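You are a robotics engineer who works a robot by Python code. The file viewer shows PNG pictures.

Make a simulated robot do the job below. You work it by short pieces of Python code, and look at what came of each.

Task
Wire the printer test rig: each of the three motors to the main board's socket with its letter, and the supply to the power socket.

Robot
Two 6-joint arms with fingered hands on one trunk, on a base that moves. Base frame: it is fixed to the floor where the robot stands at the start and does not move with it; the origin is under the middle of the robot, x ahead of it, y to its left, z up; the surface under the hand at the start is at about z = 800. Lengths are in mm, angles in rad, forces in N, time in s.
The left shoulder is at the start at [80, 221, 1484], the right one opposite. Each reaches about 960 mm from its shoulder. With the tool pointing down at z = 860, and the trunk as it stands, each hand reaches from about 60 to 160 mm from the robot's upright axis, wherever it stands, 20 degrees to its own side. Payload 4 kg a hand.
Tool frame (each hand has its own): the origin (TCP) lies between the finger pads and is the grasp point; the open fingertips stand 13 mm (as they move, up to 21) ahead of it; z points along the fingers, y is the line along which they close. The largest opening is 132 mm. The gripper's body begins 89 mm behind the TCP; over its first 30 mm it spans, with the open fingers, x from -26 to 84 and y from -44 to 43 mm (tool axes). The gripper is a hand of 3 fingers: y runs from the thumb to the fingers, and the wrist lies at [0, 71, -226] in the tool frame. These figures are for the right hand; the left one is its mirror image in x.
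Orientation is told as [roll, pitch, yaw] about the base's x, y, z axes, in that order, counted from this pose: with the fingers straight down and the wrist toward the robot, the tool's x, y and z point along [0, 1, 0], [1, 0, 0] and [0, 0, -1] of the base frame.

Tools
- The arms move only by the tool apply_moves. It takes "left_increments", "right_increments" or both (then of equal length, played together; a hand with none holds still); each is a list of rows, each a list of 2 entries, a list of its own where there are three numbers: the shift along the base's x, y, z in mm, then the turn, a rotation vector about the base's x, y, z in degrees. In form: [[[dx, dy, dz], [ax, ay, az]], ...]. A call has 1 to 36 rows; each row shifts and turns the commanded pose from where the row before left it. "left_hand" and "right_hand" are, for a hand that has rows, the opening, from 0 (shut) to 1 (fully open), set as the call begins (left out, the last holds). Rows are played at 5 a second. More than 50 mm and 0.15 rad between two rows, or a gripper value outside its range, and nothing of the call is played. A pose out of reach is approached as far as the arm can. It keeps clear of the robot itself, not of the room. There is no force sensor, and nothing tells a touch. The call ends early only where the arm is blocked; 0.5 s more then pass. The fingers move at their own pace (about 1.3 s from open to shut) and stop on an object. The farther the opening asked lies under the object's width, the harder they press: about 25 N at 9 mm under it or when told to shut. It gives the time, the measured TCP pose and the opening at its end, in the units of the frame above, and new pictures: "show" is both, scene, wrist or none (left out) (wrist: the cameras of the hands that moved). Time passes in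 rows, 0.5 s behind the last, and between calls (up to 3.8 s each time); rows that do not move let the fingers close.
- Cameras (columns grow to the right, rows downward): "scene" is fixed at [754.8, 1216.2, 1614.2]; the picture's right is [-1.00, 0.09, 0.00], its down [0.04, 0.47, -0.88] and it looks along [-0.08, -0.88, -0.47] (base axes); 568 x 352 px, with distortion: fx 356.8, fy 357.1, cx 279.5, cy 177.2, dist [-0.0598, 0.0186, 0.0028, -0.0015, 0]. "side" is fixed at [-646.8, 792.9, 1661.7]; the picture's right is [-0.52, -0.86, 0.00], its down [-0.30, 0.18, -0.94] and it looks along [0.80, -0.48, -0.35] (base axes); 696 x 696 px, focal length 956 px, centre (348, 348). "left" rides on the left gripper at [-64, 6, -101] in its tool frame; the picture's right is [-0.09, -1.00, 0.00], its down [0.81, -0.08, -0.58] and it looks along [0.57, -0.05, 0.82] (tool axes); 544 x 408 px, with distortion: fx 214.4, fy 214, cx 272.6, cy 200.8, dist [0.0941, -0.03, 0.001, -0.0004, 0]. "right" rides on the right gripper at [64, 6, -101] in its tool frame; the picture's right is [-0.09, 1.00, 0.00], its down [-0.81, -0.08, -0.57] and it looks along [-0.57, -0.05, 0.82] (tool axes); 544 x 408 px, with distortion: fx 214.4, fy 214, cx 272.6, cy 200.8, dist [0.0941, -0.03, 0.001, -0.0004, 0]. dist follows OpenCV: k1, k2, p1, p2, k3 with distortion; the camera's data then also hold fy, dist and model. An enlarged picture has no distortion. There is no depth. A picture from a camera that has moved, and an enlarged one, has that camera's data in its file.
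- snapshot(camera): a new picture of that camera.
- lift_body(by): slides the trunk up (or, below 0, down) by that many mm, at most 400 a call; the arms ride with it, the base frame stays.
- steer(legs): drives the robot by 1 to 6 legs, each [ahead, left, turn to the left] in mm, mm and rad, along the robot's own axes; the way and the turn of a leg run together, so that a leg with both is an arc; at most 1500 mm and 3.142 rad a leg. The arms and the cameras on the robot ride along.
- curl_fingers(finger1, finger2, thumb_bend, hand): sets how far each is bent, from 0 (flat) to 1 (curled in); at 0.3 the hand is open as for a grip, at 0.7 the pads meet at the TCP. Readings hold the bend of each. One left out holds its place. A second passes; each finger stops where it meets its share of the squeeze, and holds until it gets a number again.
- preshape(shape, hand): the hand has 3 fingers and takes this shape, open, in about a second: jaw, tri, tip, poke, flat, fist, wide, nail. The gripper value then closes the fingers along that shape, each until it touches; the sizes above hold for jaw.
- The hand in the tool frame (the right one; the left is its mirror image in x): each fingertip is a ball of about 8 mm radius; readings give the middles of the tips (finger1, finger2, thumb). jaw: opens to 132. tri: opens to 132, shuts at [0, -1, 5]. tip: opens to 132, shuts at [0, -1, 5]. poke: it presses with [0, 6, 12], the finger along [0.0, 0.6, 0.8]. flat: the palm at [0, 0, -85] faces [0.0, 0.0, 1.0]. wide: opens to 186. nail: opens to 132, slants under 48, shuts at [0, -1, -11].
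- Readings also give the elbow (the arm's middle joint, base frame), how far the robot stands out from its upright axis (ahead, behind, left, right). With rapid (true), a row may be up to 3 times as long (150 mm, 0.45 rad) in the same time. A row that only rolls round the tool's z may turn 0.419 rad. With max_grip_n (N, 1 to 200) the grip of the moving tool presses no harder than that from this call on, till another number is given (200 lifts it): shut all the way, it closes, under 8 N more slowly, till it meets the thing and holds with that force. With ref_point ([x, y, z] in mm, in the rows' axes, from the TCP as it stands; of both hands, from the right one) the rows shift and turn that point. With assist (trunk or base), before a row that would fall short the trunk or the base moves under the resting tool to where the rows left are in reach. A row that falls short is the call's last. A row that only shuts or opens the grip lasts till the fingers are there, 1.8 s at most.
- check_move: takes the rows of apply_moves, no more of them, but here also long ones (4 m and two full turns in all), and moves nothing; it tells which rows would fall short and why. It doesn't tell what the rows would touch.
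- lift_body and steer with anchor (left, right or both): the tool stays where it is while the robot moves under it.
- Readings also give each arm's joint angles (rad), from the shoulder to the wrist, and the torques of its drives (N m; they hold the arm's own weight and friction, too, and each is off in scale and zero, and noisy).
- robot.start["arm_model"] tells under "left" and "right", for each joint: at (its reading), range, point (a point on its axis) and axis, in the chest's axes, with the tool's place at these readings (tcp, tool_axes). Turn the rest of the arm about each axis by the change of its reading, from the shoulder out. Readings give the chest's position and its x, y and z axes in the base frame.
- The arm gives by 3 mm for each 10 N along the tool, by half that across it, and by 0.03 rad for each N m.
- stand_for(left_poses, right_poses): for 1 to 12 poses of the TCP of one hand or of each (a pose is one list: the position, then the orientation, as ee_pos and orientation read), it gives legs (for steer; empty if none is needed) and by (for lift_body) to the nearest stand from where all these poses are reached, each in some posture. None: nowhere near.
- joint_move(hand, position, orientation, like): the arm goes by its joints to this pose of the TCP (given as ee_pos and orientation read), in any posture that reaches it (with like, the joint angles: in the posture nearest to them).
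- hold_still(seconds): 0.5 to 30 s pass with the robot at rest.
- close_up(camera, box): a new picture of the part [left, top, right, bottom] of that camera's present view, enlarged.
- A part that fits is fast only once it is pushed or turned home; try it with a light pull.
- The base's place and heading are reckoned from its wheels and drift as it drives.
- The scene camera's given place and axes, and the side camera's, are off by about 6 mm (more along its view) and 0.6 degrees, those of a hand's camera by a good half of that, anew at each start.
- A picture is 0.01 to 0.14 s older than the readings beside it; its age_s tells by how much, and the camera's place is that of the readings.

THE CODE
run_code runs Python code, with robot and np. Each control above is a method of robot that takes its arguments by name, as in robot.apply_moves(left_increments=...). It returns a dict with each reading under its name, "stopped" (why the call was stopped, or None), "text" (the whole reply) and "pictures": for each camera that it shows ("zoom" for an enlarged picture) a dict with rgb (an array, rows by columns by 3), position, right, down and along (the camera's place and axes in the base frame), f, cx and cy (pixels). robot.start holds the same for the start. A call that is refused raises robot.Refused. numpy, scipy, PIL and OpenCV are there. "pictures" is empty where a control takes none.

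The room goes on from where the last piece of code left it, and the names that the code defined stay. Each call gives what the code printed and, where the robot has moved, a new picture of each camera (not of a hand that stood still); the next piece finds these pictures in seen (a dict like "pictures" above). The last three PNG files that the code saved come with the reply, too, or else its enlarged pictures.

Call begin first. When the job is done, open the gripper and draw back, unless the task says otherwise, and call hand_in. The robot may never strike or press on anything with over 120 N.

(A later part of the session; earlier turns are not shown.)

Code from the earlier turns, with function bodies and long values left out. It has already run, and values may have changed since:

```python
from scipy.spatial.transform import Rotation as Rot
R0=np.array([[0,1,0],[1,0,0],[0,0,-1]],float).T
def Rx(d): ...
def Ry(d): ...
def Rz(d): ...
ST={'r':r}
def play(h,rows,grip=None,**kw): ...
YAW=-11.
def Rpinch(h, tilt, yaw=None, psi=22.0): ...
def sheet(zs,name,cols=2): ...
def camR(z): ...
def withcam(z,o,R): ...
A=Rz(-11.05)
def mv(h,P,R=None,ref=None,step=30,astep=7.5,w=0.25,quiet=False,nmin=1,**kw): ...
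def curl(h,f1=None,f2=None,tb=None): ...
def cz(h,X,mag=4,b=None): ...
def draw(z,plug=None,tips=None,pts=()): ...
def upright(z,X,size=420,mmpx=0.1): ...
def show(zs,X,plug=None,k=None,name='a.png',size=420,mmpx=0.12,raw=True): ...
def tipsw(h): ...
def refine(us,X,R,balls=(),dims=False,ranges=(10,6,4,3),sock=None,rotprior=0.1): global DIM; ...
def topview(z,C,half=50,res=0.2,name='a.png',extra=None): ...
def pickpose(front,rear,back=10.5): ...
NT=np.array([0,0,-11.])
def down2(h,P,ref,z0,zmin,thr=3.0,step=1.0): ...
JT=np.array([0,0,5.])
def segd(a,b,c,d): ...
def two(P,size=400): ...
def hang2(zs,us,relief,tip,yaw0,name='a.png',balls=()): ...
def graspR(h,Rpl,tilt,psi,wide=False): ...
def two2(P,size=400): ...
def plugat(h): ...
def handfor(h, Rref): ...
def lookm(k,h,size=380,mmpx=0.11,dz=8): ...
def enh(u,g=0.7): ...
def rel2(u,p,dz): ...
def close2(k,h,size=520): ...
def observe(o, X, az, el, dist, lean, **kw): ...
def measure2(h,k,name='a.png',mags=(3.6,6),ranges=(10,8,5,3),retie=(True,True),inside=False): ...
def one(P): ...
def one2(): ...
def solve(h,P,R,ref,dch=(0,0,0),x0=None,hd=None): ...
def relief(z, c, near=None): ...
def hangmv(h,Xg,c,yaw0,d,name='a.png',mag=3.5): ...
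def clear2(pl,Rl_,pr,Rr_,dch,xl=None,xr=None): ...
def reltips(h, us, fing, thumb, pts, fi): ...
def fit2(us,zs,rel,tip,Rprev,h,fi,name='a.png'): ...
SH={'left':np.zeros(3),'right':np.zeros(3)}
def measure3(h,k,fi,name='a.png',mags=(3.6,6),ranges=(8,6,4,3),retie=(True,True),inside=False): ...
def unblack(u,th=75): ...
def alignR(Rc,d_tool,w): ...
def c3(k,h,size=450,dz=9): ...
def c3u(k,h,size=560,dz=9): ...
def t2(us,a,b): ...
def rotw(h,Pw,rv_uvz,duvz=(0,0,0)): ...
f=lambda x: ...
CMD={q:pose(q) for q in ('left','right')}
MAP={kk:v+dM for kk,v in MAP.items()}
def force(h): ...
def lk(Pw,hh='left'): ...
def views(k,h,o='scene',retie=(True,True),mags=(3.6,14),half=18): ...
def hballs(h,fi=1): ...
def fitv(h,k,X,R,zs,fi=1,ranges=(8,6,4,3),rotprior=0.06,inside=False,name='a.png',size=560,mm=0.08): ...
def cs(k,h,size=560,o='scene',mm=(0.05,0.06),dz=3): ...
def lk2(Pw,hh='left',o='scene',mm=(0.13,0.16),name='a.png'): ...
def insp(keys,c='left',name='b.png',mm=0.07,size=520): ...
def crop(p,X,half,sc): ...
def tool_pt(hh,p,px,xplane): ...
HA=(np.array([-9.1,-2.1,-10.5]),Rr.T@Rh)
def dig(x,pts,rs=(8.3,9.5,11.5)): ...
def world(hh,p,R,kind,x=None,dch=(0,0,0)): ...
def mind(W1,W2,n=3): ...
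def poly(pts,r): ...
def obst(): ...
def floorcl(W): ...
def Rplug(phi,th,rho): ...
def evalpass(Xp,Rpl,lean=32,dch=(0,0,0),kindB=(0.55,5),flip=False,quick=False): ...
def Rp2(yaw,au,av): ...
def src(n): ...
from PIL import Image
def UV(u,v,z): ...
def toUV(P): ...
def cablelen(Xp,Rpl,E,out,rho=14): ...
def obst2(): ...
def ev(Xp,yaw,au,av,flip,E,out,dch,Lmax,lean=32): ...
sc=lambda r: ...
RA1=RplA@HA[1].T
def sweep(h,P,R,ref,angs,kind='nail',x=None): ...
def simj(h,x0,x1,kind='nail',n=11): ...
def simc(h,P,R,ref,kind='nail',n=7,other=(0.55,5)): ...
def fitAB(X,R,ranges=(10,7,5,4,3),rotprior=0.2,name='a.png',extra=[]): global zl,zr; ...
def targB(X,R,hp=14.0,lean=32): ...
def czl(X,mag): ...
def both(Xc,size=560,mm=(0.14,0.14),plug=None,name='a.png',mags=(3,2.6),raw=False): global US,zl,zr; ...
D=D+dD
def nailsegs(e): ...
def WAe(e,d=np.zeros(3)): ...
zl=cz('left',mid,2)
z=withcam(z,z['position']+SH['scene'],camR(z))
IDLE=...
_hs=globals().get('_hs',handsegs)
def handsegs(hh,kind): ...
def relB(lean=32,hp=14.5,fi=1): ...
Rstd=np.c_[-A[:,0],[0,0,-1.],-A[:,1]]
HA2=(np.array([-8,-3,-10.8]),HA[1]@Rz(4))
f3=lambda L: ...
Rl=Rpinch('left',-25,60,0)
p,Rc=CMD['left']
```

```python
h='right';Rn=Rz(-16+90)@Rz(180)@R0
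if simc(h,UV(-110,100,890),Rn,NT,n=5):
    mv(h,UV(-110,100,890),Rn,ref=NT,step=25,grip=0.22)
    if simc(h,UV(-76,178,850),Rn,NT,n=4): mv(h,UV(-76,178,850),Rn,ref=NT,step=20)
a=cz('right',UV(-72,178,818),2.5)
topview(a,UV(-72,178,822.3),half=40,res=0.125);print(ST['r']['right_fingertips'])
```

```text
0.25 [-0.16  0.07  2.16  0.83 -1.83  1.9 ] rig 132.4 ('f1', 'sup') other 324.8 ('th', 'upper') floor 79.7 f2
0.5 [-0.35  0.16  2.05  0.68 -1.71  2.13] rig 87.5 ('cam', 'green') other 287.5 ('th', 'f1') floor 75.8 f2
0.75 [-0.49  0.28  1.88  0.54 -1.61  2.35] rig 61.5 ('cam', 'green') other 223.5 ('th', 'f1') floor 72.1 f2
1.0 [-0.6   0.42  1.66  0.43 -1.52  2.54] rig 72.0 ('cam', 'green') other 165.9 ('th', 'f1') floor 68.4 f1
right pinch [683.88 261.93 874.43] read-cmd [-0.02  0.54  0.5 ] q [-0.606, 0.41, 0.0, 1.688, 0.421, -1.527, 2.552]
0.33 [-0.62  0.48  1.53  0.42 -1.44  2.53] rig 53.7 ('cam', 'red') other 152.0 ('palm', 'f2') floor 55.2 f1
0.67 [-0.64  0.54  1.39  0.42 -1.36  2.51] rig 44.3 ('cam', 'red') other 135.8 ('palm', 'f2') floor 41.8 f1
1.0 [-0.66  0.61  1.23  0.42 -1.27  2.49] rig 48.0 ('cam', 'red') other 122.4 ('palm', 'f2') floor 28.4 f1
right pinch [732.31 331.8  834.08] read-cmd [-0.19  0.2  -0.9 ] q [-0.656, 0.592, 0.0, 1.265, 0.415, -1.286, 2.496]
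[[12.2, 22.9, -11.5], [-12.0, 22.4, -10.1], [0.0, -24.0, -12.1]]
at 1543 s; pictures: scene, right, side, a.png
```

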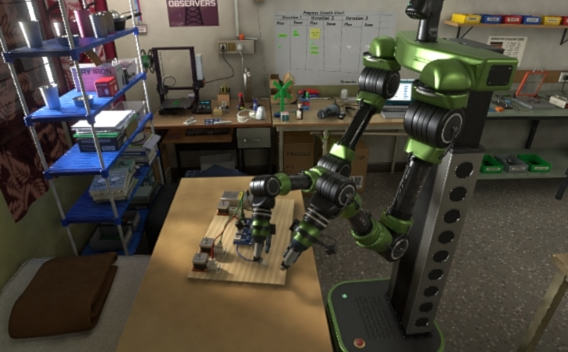

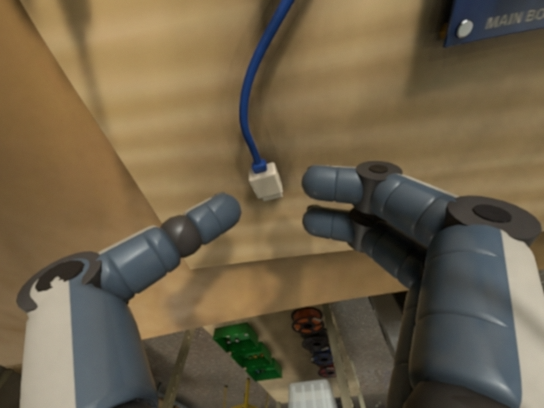

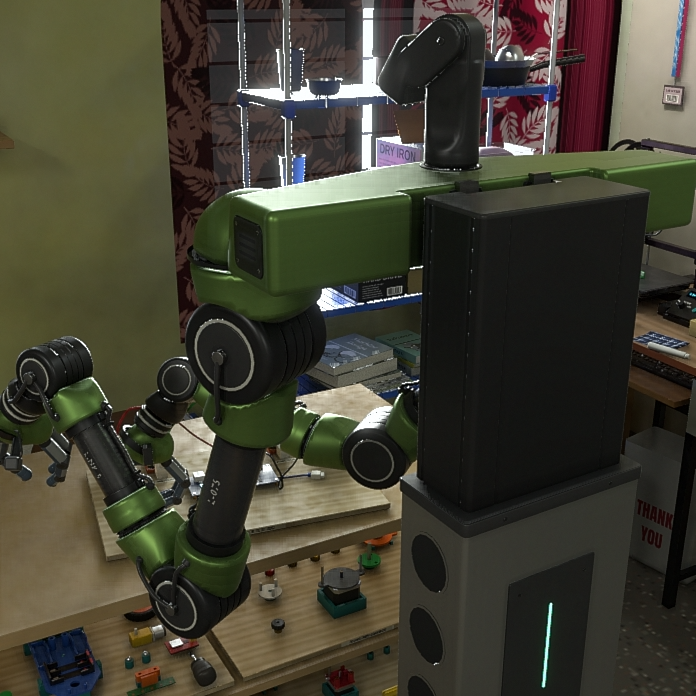

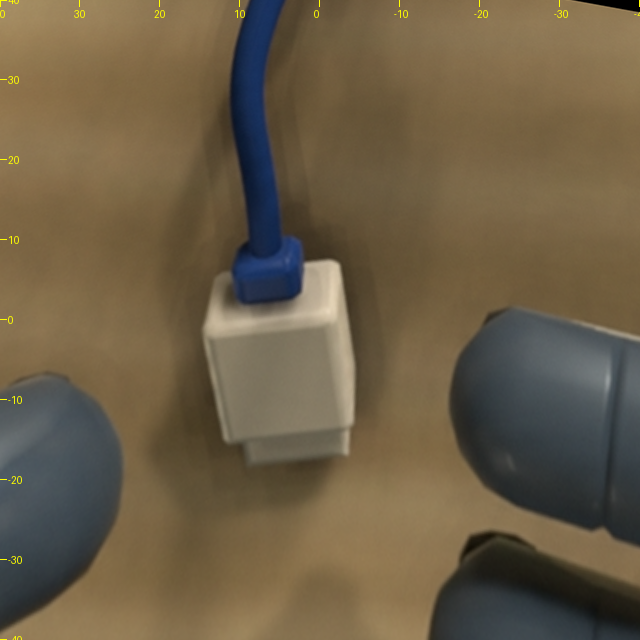

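```python
Pg,d=pickpose((288,436),(268,327),back=0);hd=np.degrees(np.arctan2(d[1],d[0]));print(toUV(Pg),hd)
Rg=(Rz(hd+90)@Rz(180)@R0)@np.array([[0,-1,0],[1,0,0],[0,0,1.]])
zr=cz('right',Pg,5);zs_=cz('scene',Pg-SH['scene'],20);zs_=withcam(zs_,zs_['position']+SH['scene'],camR(zs_))
best=None
for tl in (0,10,20):
    Rt=Rg@Rx(tl);Xg=Pg+[0,0,-3.5]+d*2
    X4,R4=refine([upright(zr,Pg,500,0.11)],Xg,Rt,ranges=(14,10,7,5,4,3),rotprior=0.4);print(tl,toUV(X4),R4[:,1],R4[:,0])
show([zr,zs_],X4-R4[:,1]*6,(X4,R4),None,'a.png',480,0.1)
```

```text
[-86.56 181.94 822.3 ] -0.7756913872249338
edges [140] median res px 0.16 
0 [-82.09 181.43 822.87] [-0.97  0.08 -0.25] [-0.08 -1.   -0.02]
edges [139] median res px 0.16 
10 [-82.13 181.43 822.82] [-0.97  0.08 -0.25] [-0.08 -1.   -0.02]
edges [155] median res px 0.41 
20 [-83.17 181.55 821.5 ] [-0.95  0.09 -0.3 ] [-0.09 -1.   -0.02]
at 1543 s; pictures: a.png
```

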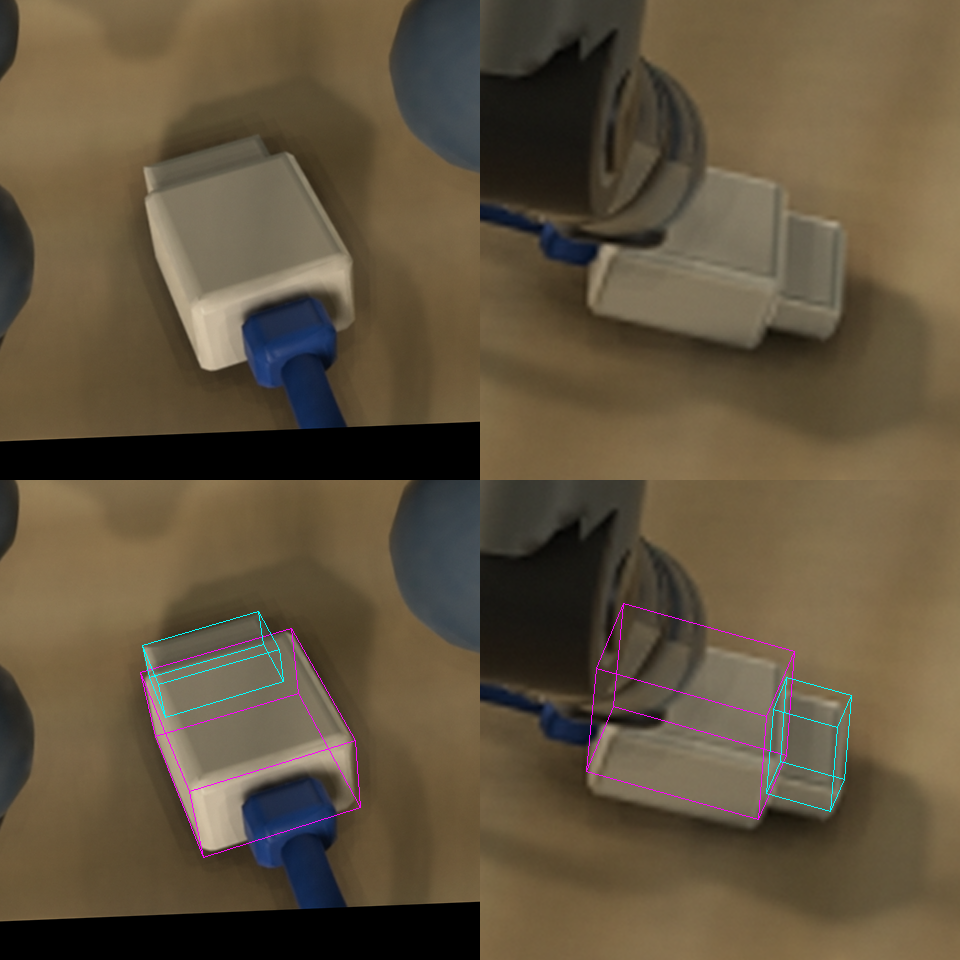

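```python
hd=-4.0;Rn=Rz(hd)@Ry(-13)@Rz(90)@Rz(180)@R0;print(Rn[:,0])
Pg=UV(-84.7,181.4,0)+9.3*np.array([np.cos(np.radians(hd)),np.sin(np.radians(hd)),0])*0.97
mv(h,[Pg[0],Pg[1],836],Rn,ref=NT,step=10)
zz=down2(h,Pg,NT,827,819,thr=3.2)
a=cz('right',CMD[h][0]+CMD[h][1]@NT,3);Image.fromarray(a['rgb']).save('a.png')
```

```text
[ 0.97 -0.07  0.22]
right pinch [736.95 336.88 821.83] read-cmd [-0.48 -1.02 -0.88] q [-0.7, 0.517, 0.0, 1.335, 0.377, -1.227, 2.231]
z 826.0 F [ 0.23  0.54 -0.26]
z 825.0 F [-0.72 -1.11  1.78]
z 824.0 F [-0.27 -0.6   1.21]
z 823.0 F [ 0.44 -0.21  1.87]
z 822.0 F [-0.09 -1.79  4.54]
at 1550 s; pictures: scene, right, side, a.png
```

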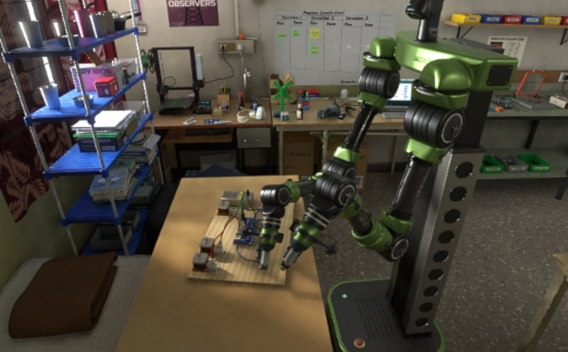

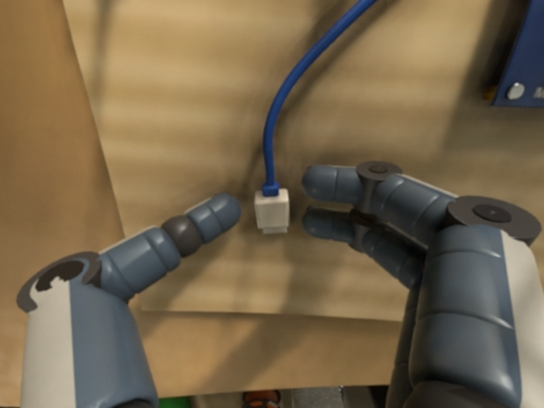

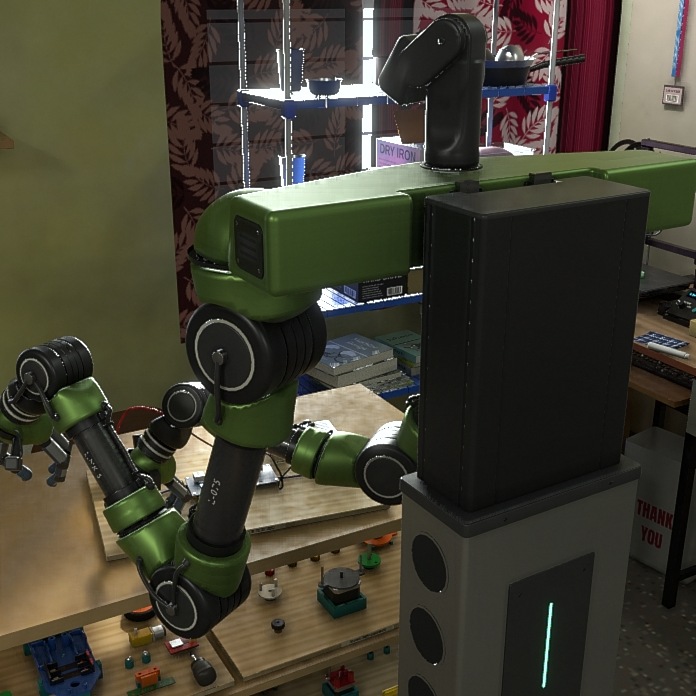

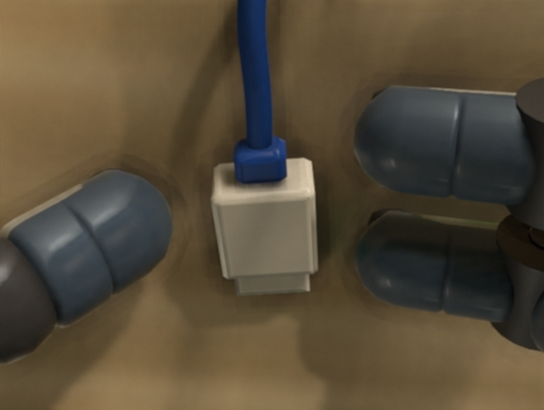

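```python
Pg=Pg-1.5*np.array([np.cos(np.radians(hd)),np.sin(np.radians(hd)),0])
mv(h,[Pg[0],Pg[1],822.7],ref=NT,w=0,quiet=True)
r=play(h,[[[0,0,0],[0,0,0]]],grip=0.0,max_grip_n=7)
mv(h,[Pg[0],Pg[1],841],ref=NT,step=6,w=0,quiet=True);print(ST['r'][h+'_fingertips'],ST['r'][h+'_opening'])
def fitA(name='a.png'):
    p,Rc=CMD['right'];XA=p+Rc@HA[0];RAp=Rc@HA[1];zr=cz('right',XA-RAp[:,1]*9,5)
    X,R=refine([upright(zr,XA-RAp[:,1]*9,500,0.11)],XA,RAp,tipsw('right'),ranges=(14,10,7,5,4,3),rotprior=0.25)
    print('in A',Rc.T@(X-p),Rot.from_matrix(HA[1].T@Rc.T@R).as_rotvec(degrees=True));sheet([zr['rgb'],draw(zr,(X,R))],name,2);return X,R
X1,R1_=fitA()
```

```text
[[11.7, 12.9, -10.8], [-12.1, 14.5, -11.3], [-0.4, -14.2, -12.2]] 12.0
edges [77] median res px 0.11 
in A [-9.07 -1.33 -9.78] [ 7.96 -1.59  0.79]
at 1553 s; pictures: scene, right, side, a.png
```

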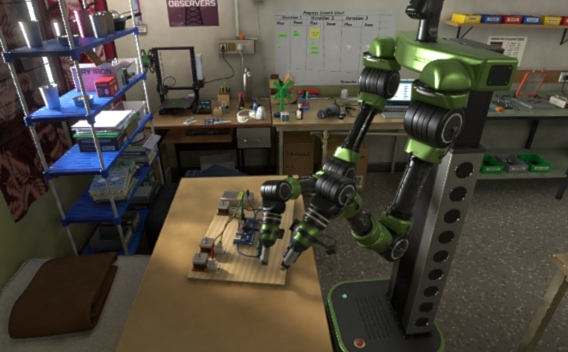

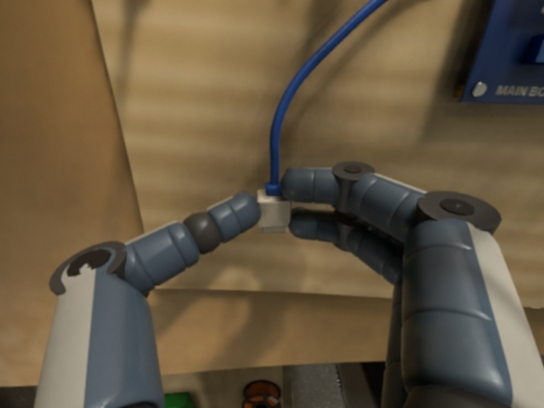

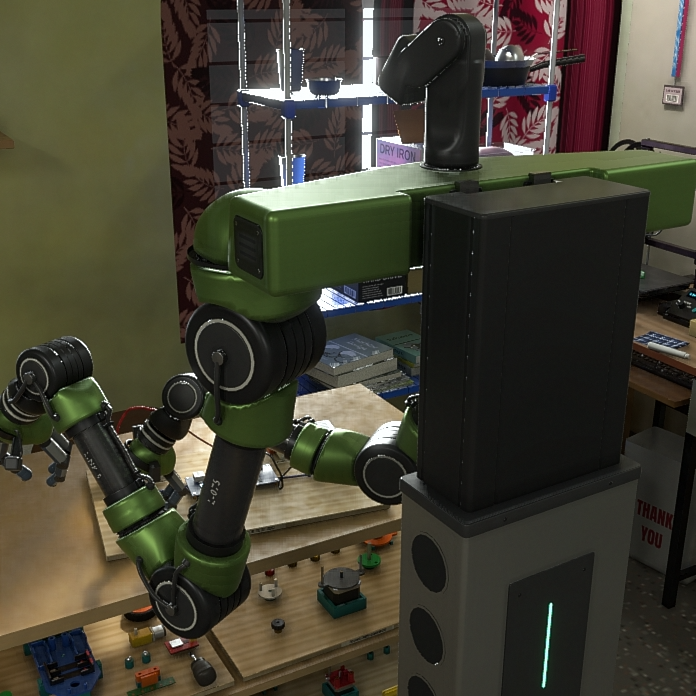

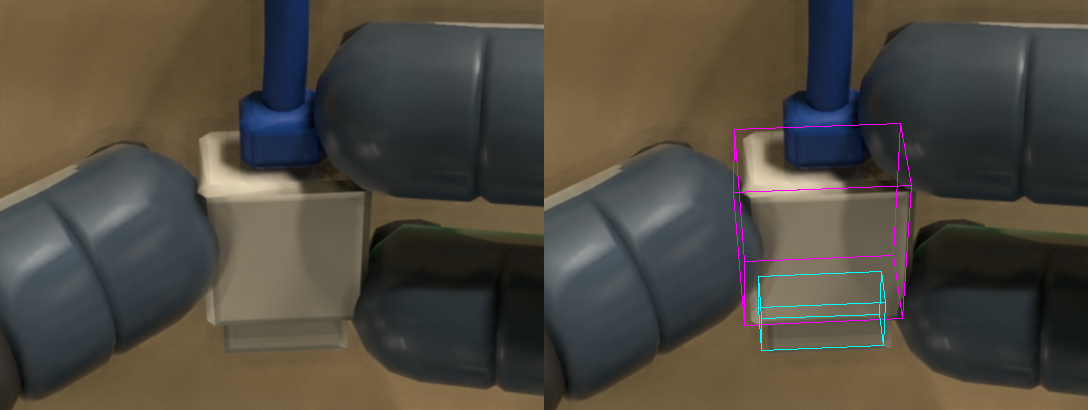

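```python
Xp1=UV(-64,134,868)
if simc(h,Xp1,RA1,HA[0],n=5):
    mv(h,Xp1,RA1,ref=HA[0],step=8,astep=4)
    print(ST['r']['right_fingertips'])
X1,R1_=fitA('b.png')
z=cz('scene',UV(-40,100,850),7);Image.fromarray(z['rgb']).resize((1136,702)).save('a.png')
```

```text
0.25 [-0.66  0.43  1.46  0.51 -1.21  1.96] rig 74.2 ('cam', 'red') other 130.4 ('palm', 'f2') floor 22.6 f2
0.5 [-0.6   0.35  1.55  0.68 -1.21  1.65] rig 77.1 ('f1', 'red') other 141.2 ('th', 'f1') floor 28.9 f2
0.75 [-0.53  0.29  1.59  0.86 -1.25  1.32] rig 63.4 ('f1', 'red') other 156.8 ('th', 'f1') floor 35.7 f2
1.0 [-0.45  0.26  1.58  1.03 -1.33  1.  ] rig 50.9 ('f1', 'red') other 178.4 ('th', 'f1') floor 43.1 f2
right pinch [746.99 300.33 869.86] read-cmd [-0.87 -0.63 -0.11] q [-0.45, 0.253, 0.0, 1.609, 1.025, -1.333, 1.002]
[[11.7, 12.9, -10.8], [-12.1, 14.5, -11.3], [-0.4, -14.2, -12.2]]
edges [68] median res px 0.2 
in A [-11.71  -0.06  -7.8 ] [1.58 0.17 0.82]
at 1556 s; pictures: scene, right, side, b.png, a.png
```

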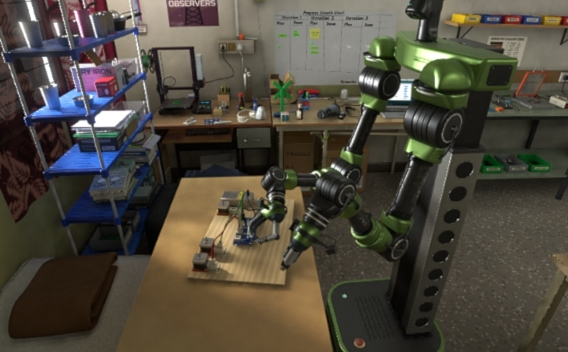

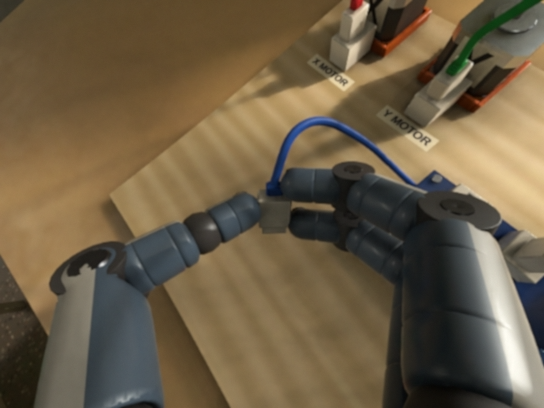

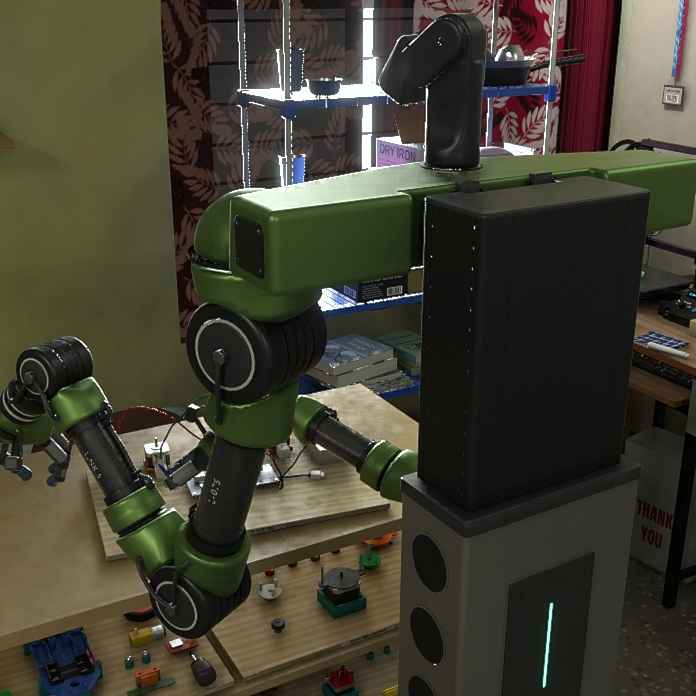

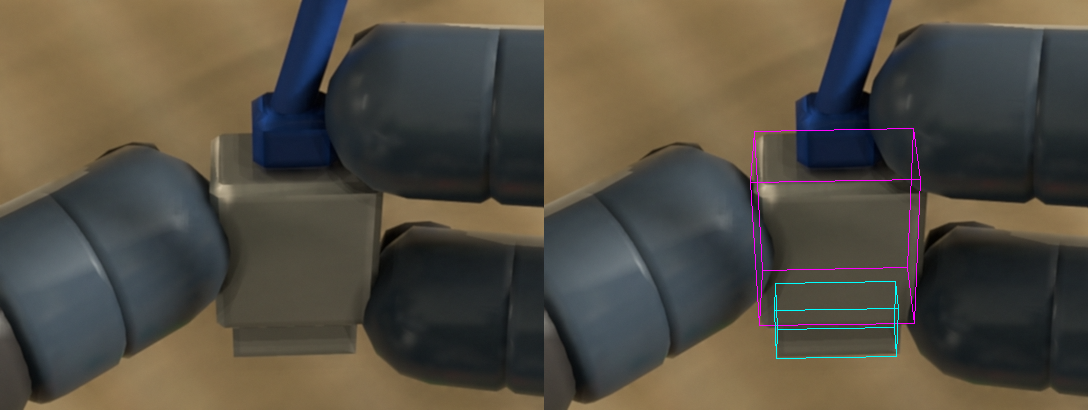

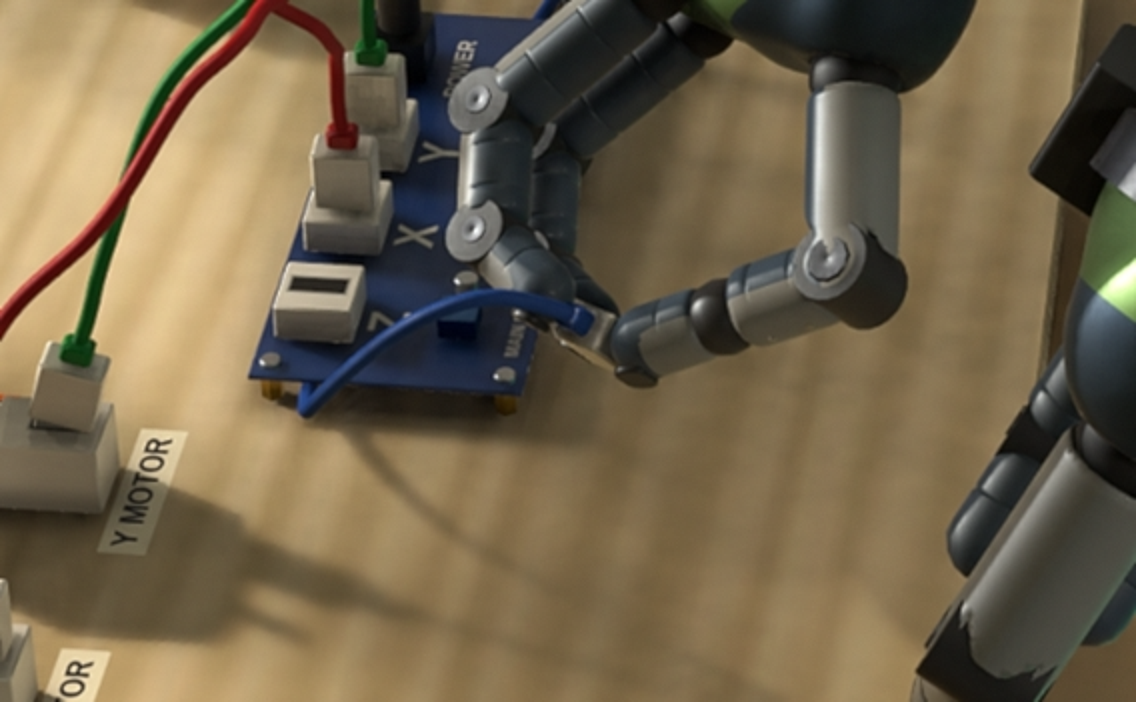

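```python
def targB(X,R,hp=14.0,lean=24,fi=1):
    hb,Rb=relB(lean,hp,fi);RB=R@Ry(180)@Rb.T;return X-RB@hb,RB
def fitAB(X,R,ranges=(10,7,5,4,3),rotprior=0.2,name='a.png',extra=[]):
    global zl,zr,US
    Xc=X-R[:,1]*8;zl=czl(Xc,5.5);zr=cz('right',Xc,5)
    p,Rc=CMD['right'];tp=ST['r']['right_fingertips'];balls=[]
    for t,s in zip(tp,(1,1,-1)):
        for d in (0,10,20):balls.append(p+Rc@(np.array(t)+d*np.array([0,s*0.85,-0.5])))
    X,R=refine([upright(z,Xc,500,0.11) for z in (zl,zr)],X,R,balls+extra,ranges=ranges,rotprior=rotprior)
    print('in A',Rc.T@(X-p),Rot.from_matrix(HA[1].T@Rc.T@R).as_rotvec(degrees=True))
    US=us=[upright(z,Xc,520,0.08) for z in (zl,zr)];ims=[enh(u,0.8) for u in us]
    ims=[i['rgb'] if isinstance(i,dict) else i for i in ims]
    sheet(ims+[draw({**u,'rgb':i},(X,R)) for u,i in zip(us,ims)],name,2);return X,R
curl('left',0.0,0.635,0.645)
p,Rc=CMD['right'];X1=p+Rc@[-9.8,-1,-10.3];R1_=Rc@HA[1]@Rx(4)
pB,RB=targB(X1,R1_)
if simc('left',pB+D-RB[:,2]*70,RB,np.zeros(3),kind=(0,9),other='nail',n=5):
    mv('left',pB+D-RB[:,2]*70,RB,ref=np.zeros(3),step=20,astep=5)
    mv('left',pB+D-RB[:,2]*38,RB,ref=np.zeros(3),step=10)
X2,R2_=fitAB(X1,R1_)
```

```text
left tips [[-12.0, 83.7, -2.1], [11.6, 19.2, 5.6], [0.5, -19.2, 3.9]] [0.21, 0.63, 0.64]
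0.25 [ 0.42  0.25  2.2   0.05 -1.76 -2.49] rig 218.2 ('f2', 'red') other 121.7 ('f1', 'th') floor 143.3 th
0.5 [ 0.36  0.31  2.06  0.18 -1.79 -2.54] rig 178.2 ('th', 'red') other 97.2 ('f2', 'th') floor 127.5 th
0.75 [ 0.29  0.39  1.88  0.31 -1.79 -2.6 ] rig 127.6 ('th', 'red') other 67.2 ('f2', 'th') floor 111.8 th
1.0 [ 0.22  0.48  1.66  0.42 -1.78 -2.67] rig 71.2 ('th', 'red') other 49.0 ('f2', 'th') floor 96.6 th
left pinch [756.57 333.37 928.22] read-cmd [-0.07 -0.87 -0.02] q [0.211, 0.471, 0.0, 1.682, 0.415, -1.792, -2.662]
left pinch [748.66 315.1  903.28] read-cmd [ 0.07  1.23 -1.17] q [0.18, 0.414, 0.0, 1.695, 0.4, -1.738, -2.655]
edges [48, 76] median res px 0.21 
in A [ -8.9   -0.14 -10.97] [4.06 1.49 1.21]
at 1561 s; pictures: scene, left, side, a.png
```

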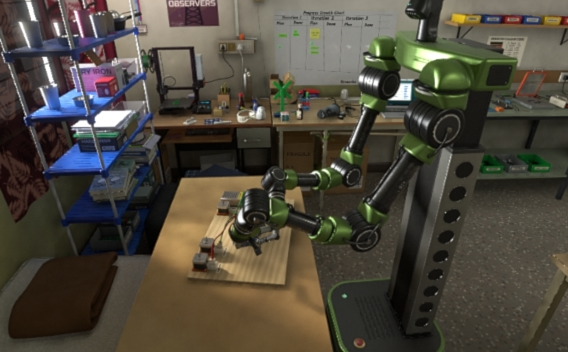

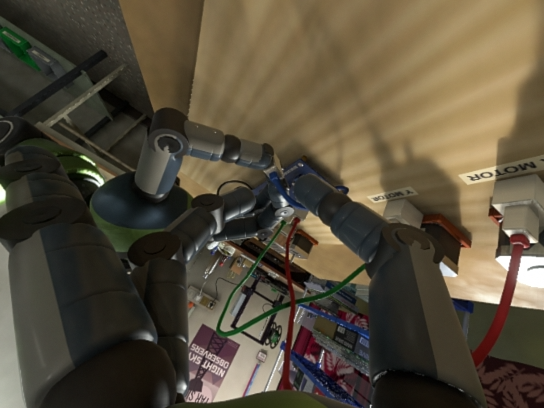

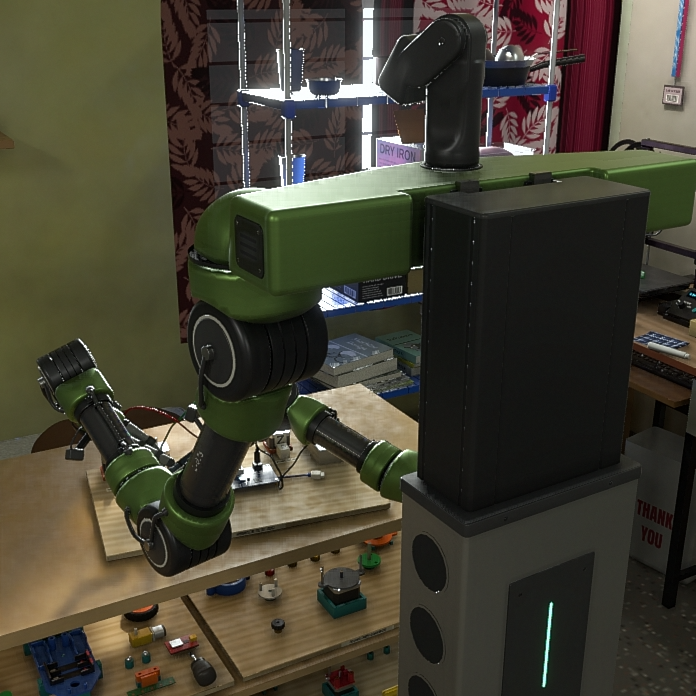

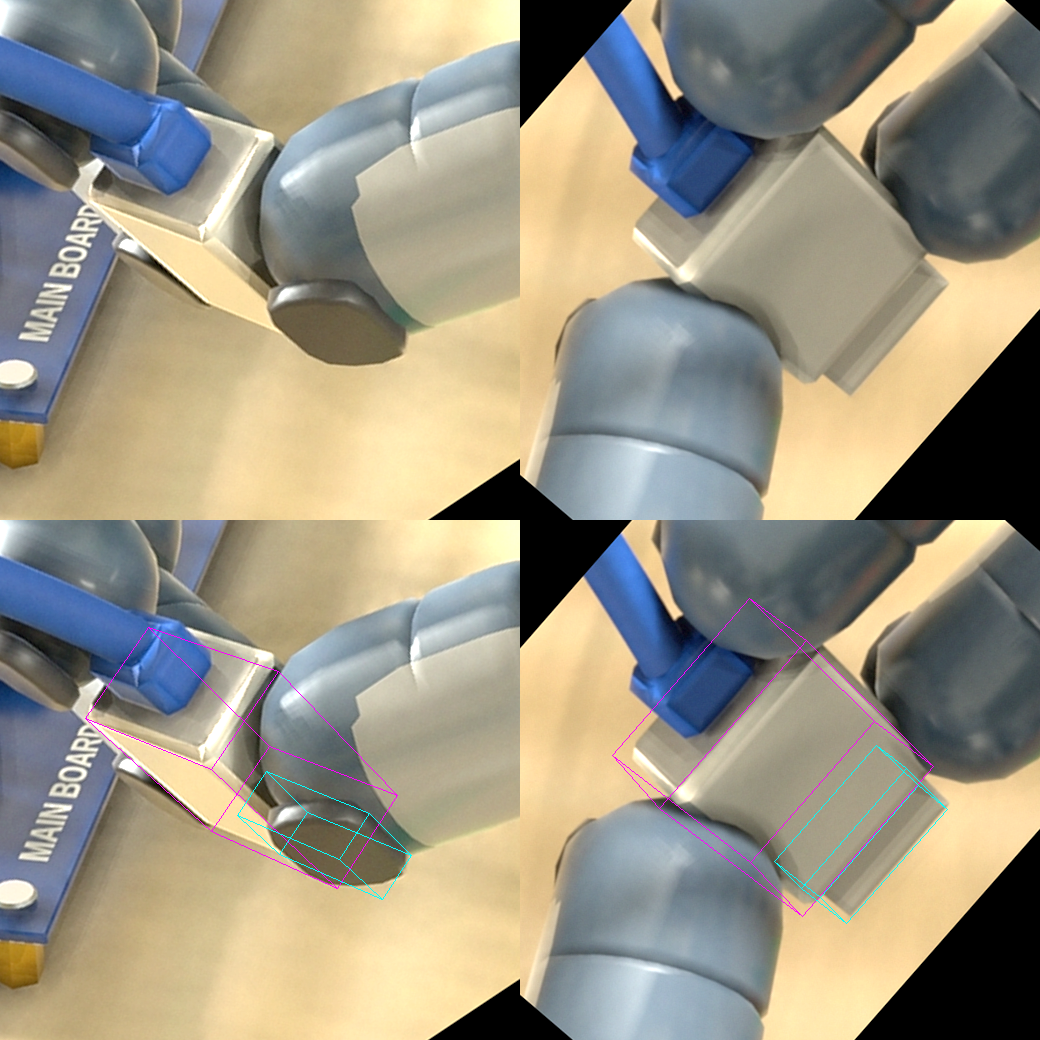

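```python
X2=X2+US[0]['down']*(-0.5)
pB,RB=targB(X2,R2_);print(ST['r']['left_fingertips'])
WA=world('right',*CMD['right'],'nail');print([f3(mind(WA,world('left',pB-RB[:,2]*b,RB,(0,9,1)),2)) for b in (24,12,0)])
r=mv('left',pB+D-RB[:,2]*12,RB,ref=np.zeros(3),step=4,astep=2)
both(X2-R2_[:,1]*14,mm=(0.1,0.11),plug=(X2,R2_),mags=(3.2,2.8))
```

```text
[[-12.9, 103.6, -12.7], [11.6, 19.2, 5.6], [0.5, -19.2, 3.9]]
[[(12.3, 'f1', 'th'), (14.3, 'th', 'f2')], [(4.9, 'f1', 'th'), (7.8, 'th', 'f2')], [(2.8, 'f1', 'th'), (5.9, 'th', 'f2')]]
left pinch [743.74 298.16 884.73] read-cmd [ 1.88 -0.38 -0.81] q [0.147, 0.391, 0.0, 1.672, 0.401, -1.703, -2.672]
at 1563 s; pictures: scene, left, side, a.png
```

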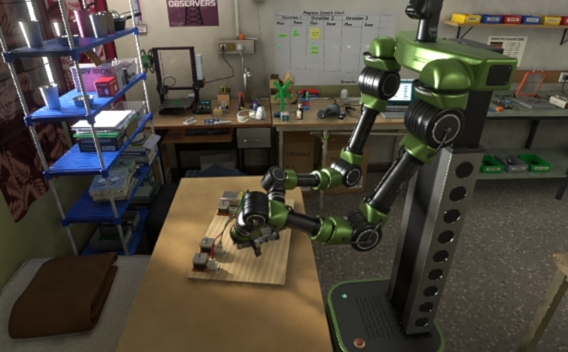

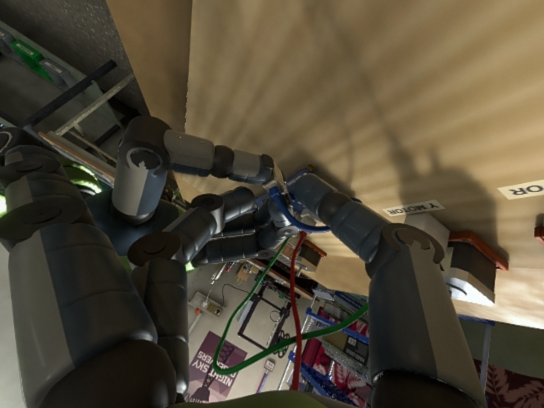

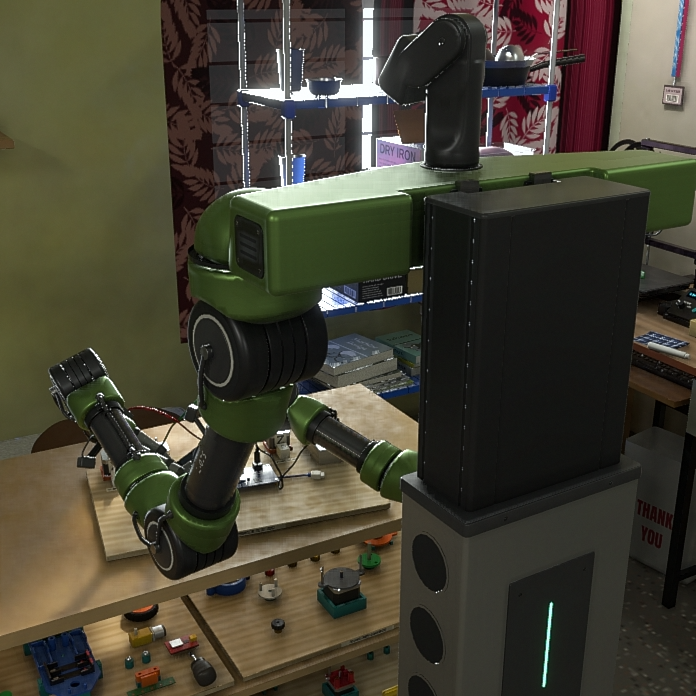

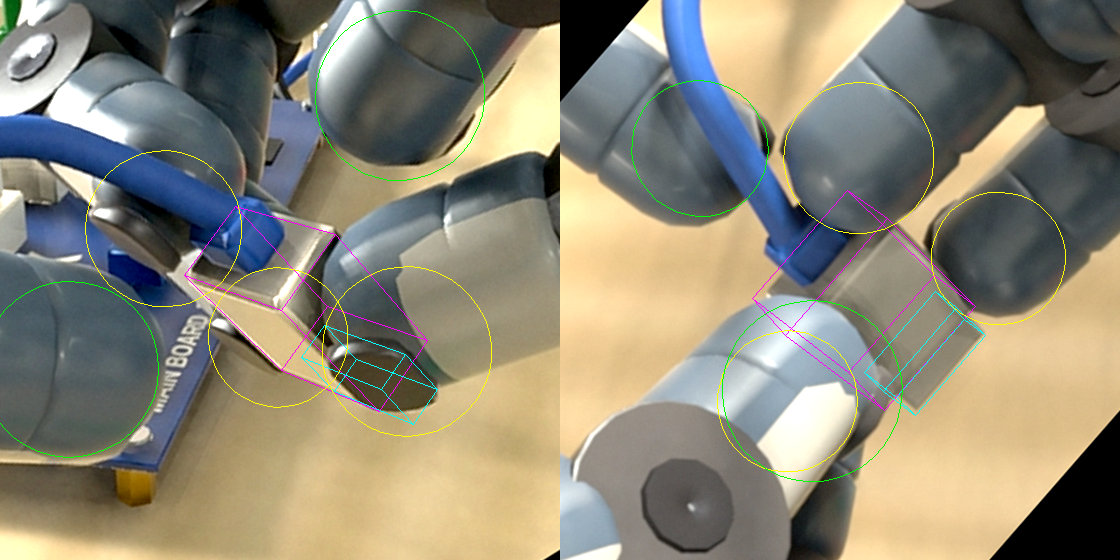

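```python
r=mv('left',pB+D,RB,ref=np.zeros(3),step=2.5,astep=2)
curl('left',None,0.66,0.668);curl('left',None,0.675,0.682)
print(ST['r']['right_fingertips'])
both(X2-R2_[:,1]*12,mm=(0.08,0.1),plug=(X2,R2_),mags=(4,3),raw=True,size=500)
T=tipsw('left');print([R2_.T@(t-D-X2) for t in T[1:]])
```

```text
left pinch [740.11 291.44 875.7 ] read-cmd [ 0.32  0.59 -0.1 ] q [0.134, 0.37, 0.0, 1.677, 0.396, -1.684, -2.667]
left tips [[-12.9, 103.6, -12.7], [12.8, 14.0, 4.8], [-0.7, -15.9, 3.8]] [0.0, 0.66, 0.66]
left tips [[-12.9, 103.6, -12.7], [11.8, 13.4, 4.6], [0.1, -12.8, 3.8]] [0.0, 0.67, 0.67]
[[11.7, 12.9, -10.8], [-12.1, 14.2, -11.2], [0.4, -13.6, -11.3]]
[array([ -1.84, -13.3 , -14.06]), array([  1.64, -14.78,  14.4 ])]
at 1566 s; pictures: scene, left, side, a.png
```

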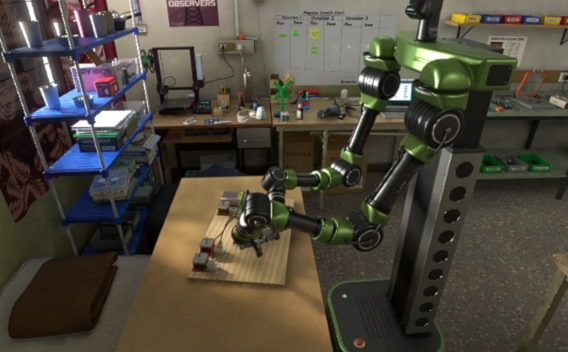

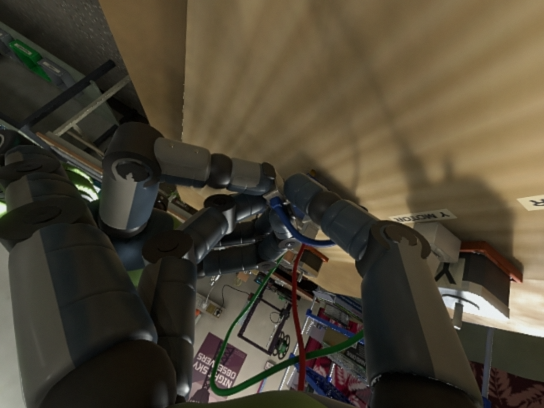

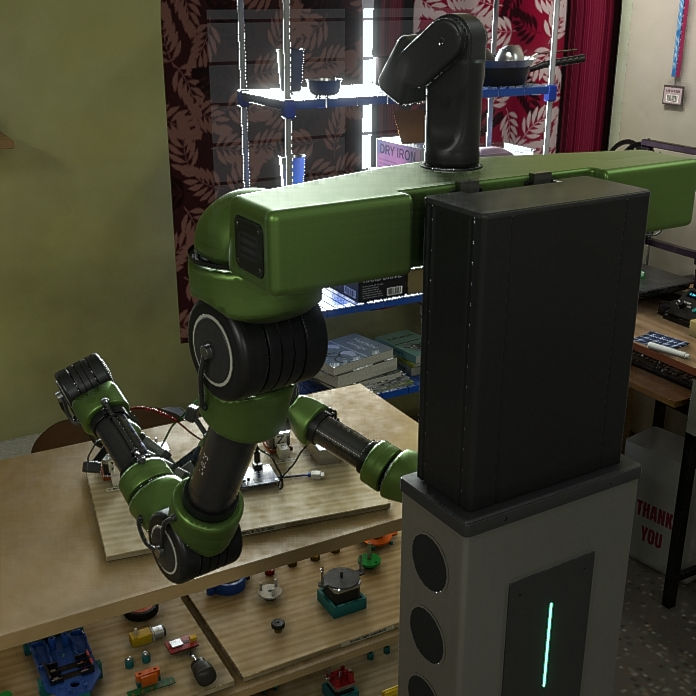

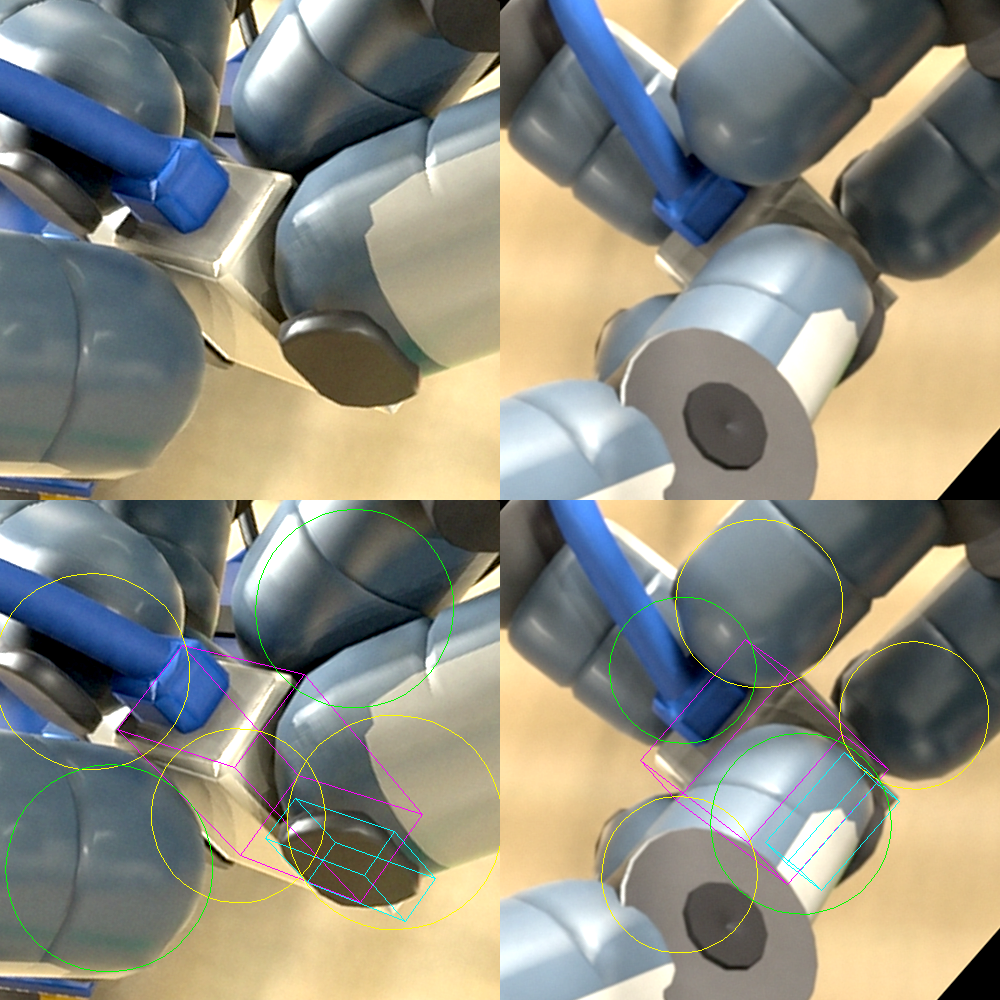

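```python
curl('left',None,0.745,0.716)
r=play('right',[[[0,0,0],[0,0,0]]]*2);print(ST['r']['right_fingertips'],ST['r']['left_fingertips'],ST['r']['left_bend'])
both(X2-R2_[:,1]*12,mm=(0.08,0.1),plug=(X2,R2_),mags=(4,3),raw=True,size=500)
T=tipsw('left');print([R2_.T@(t-D-X2) for t in T[1:]])
```

```text
left tips [[-12.9, 103.6, -12.7], [12.4, 9.8, 3.5], [0.3, -7.1, 2.8]] [0.0, 0.69, 0.71]
[[11.7, 12.9, -10.8], [-11.8, 14.4, -11.9], [0.4, -13.6, -11.3]] [[-12.9, 103.6, -12.7], [12.4, 9.8, 3.5], [0.3, -7.1, 2.8]] [0.0, 0.69, 0.72]
[array([ -0.06, -15.2 , -11.27]), array([ -1.41, -14.68,   9.47])]
at 1569 s; pictures: scene, left, side, a.png
```

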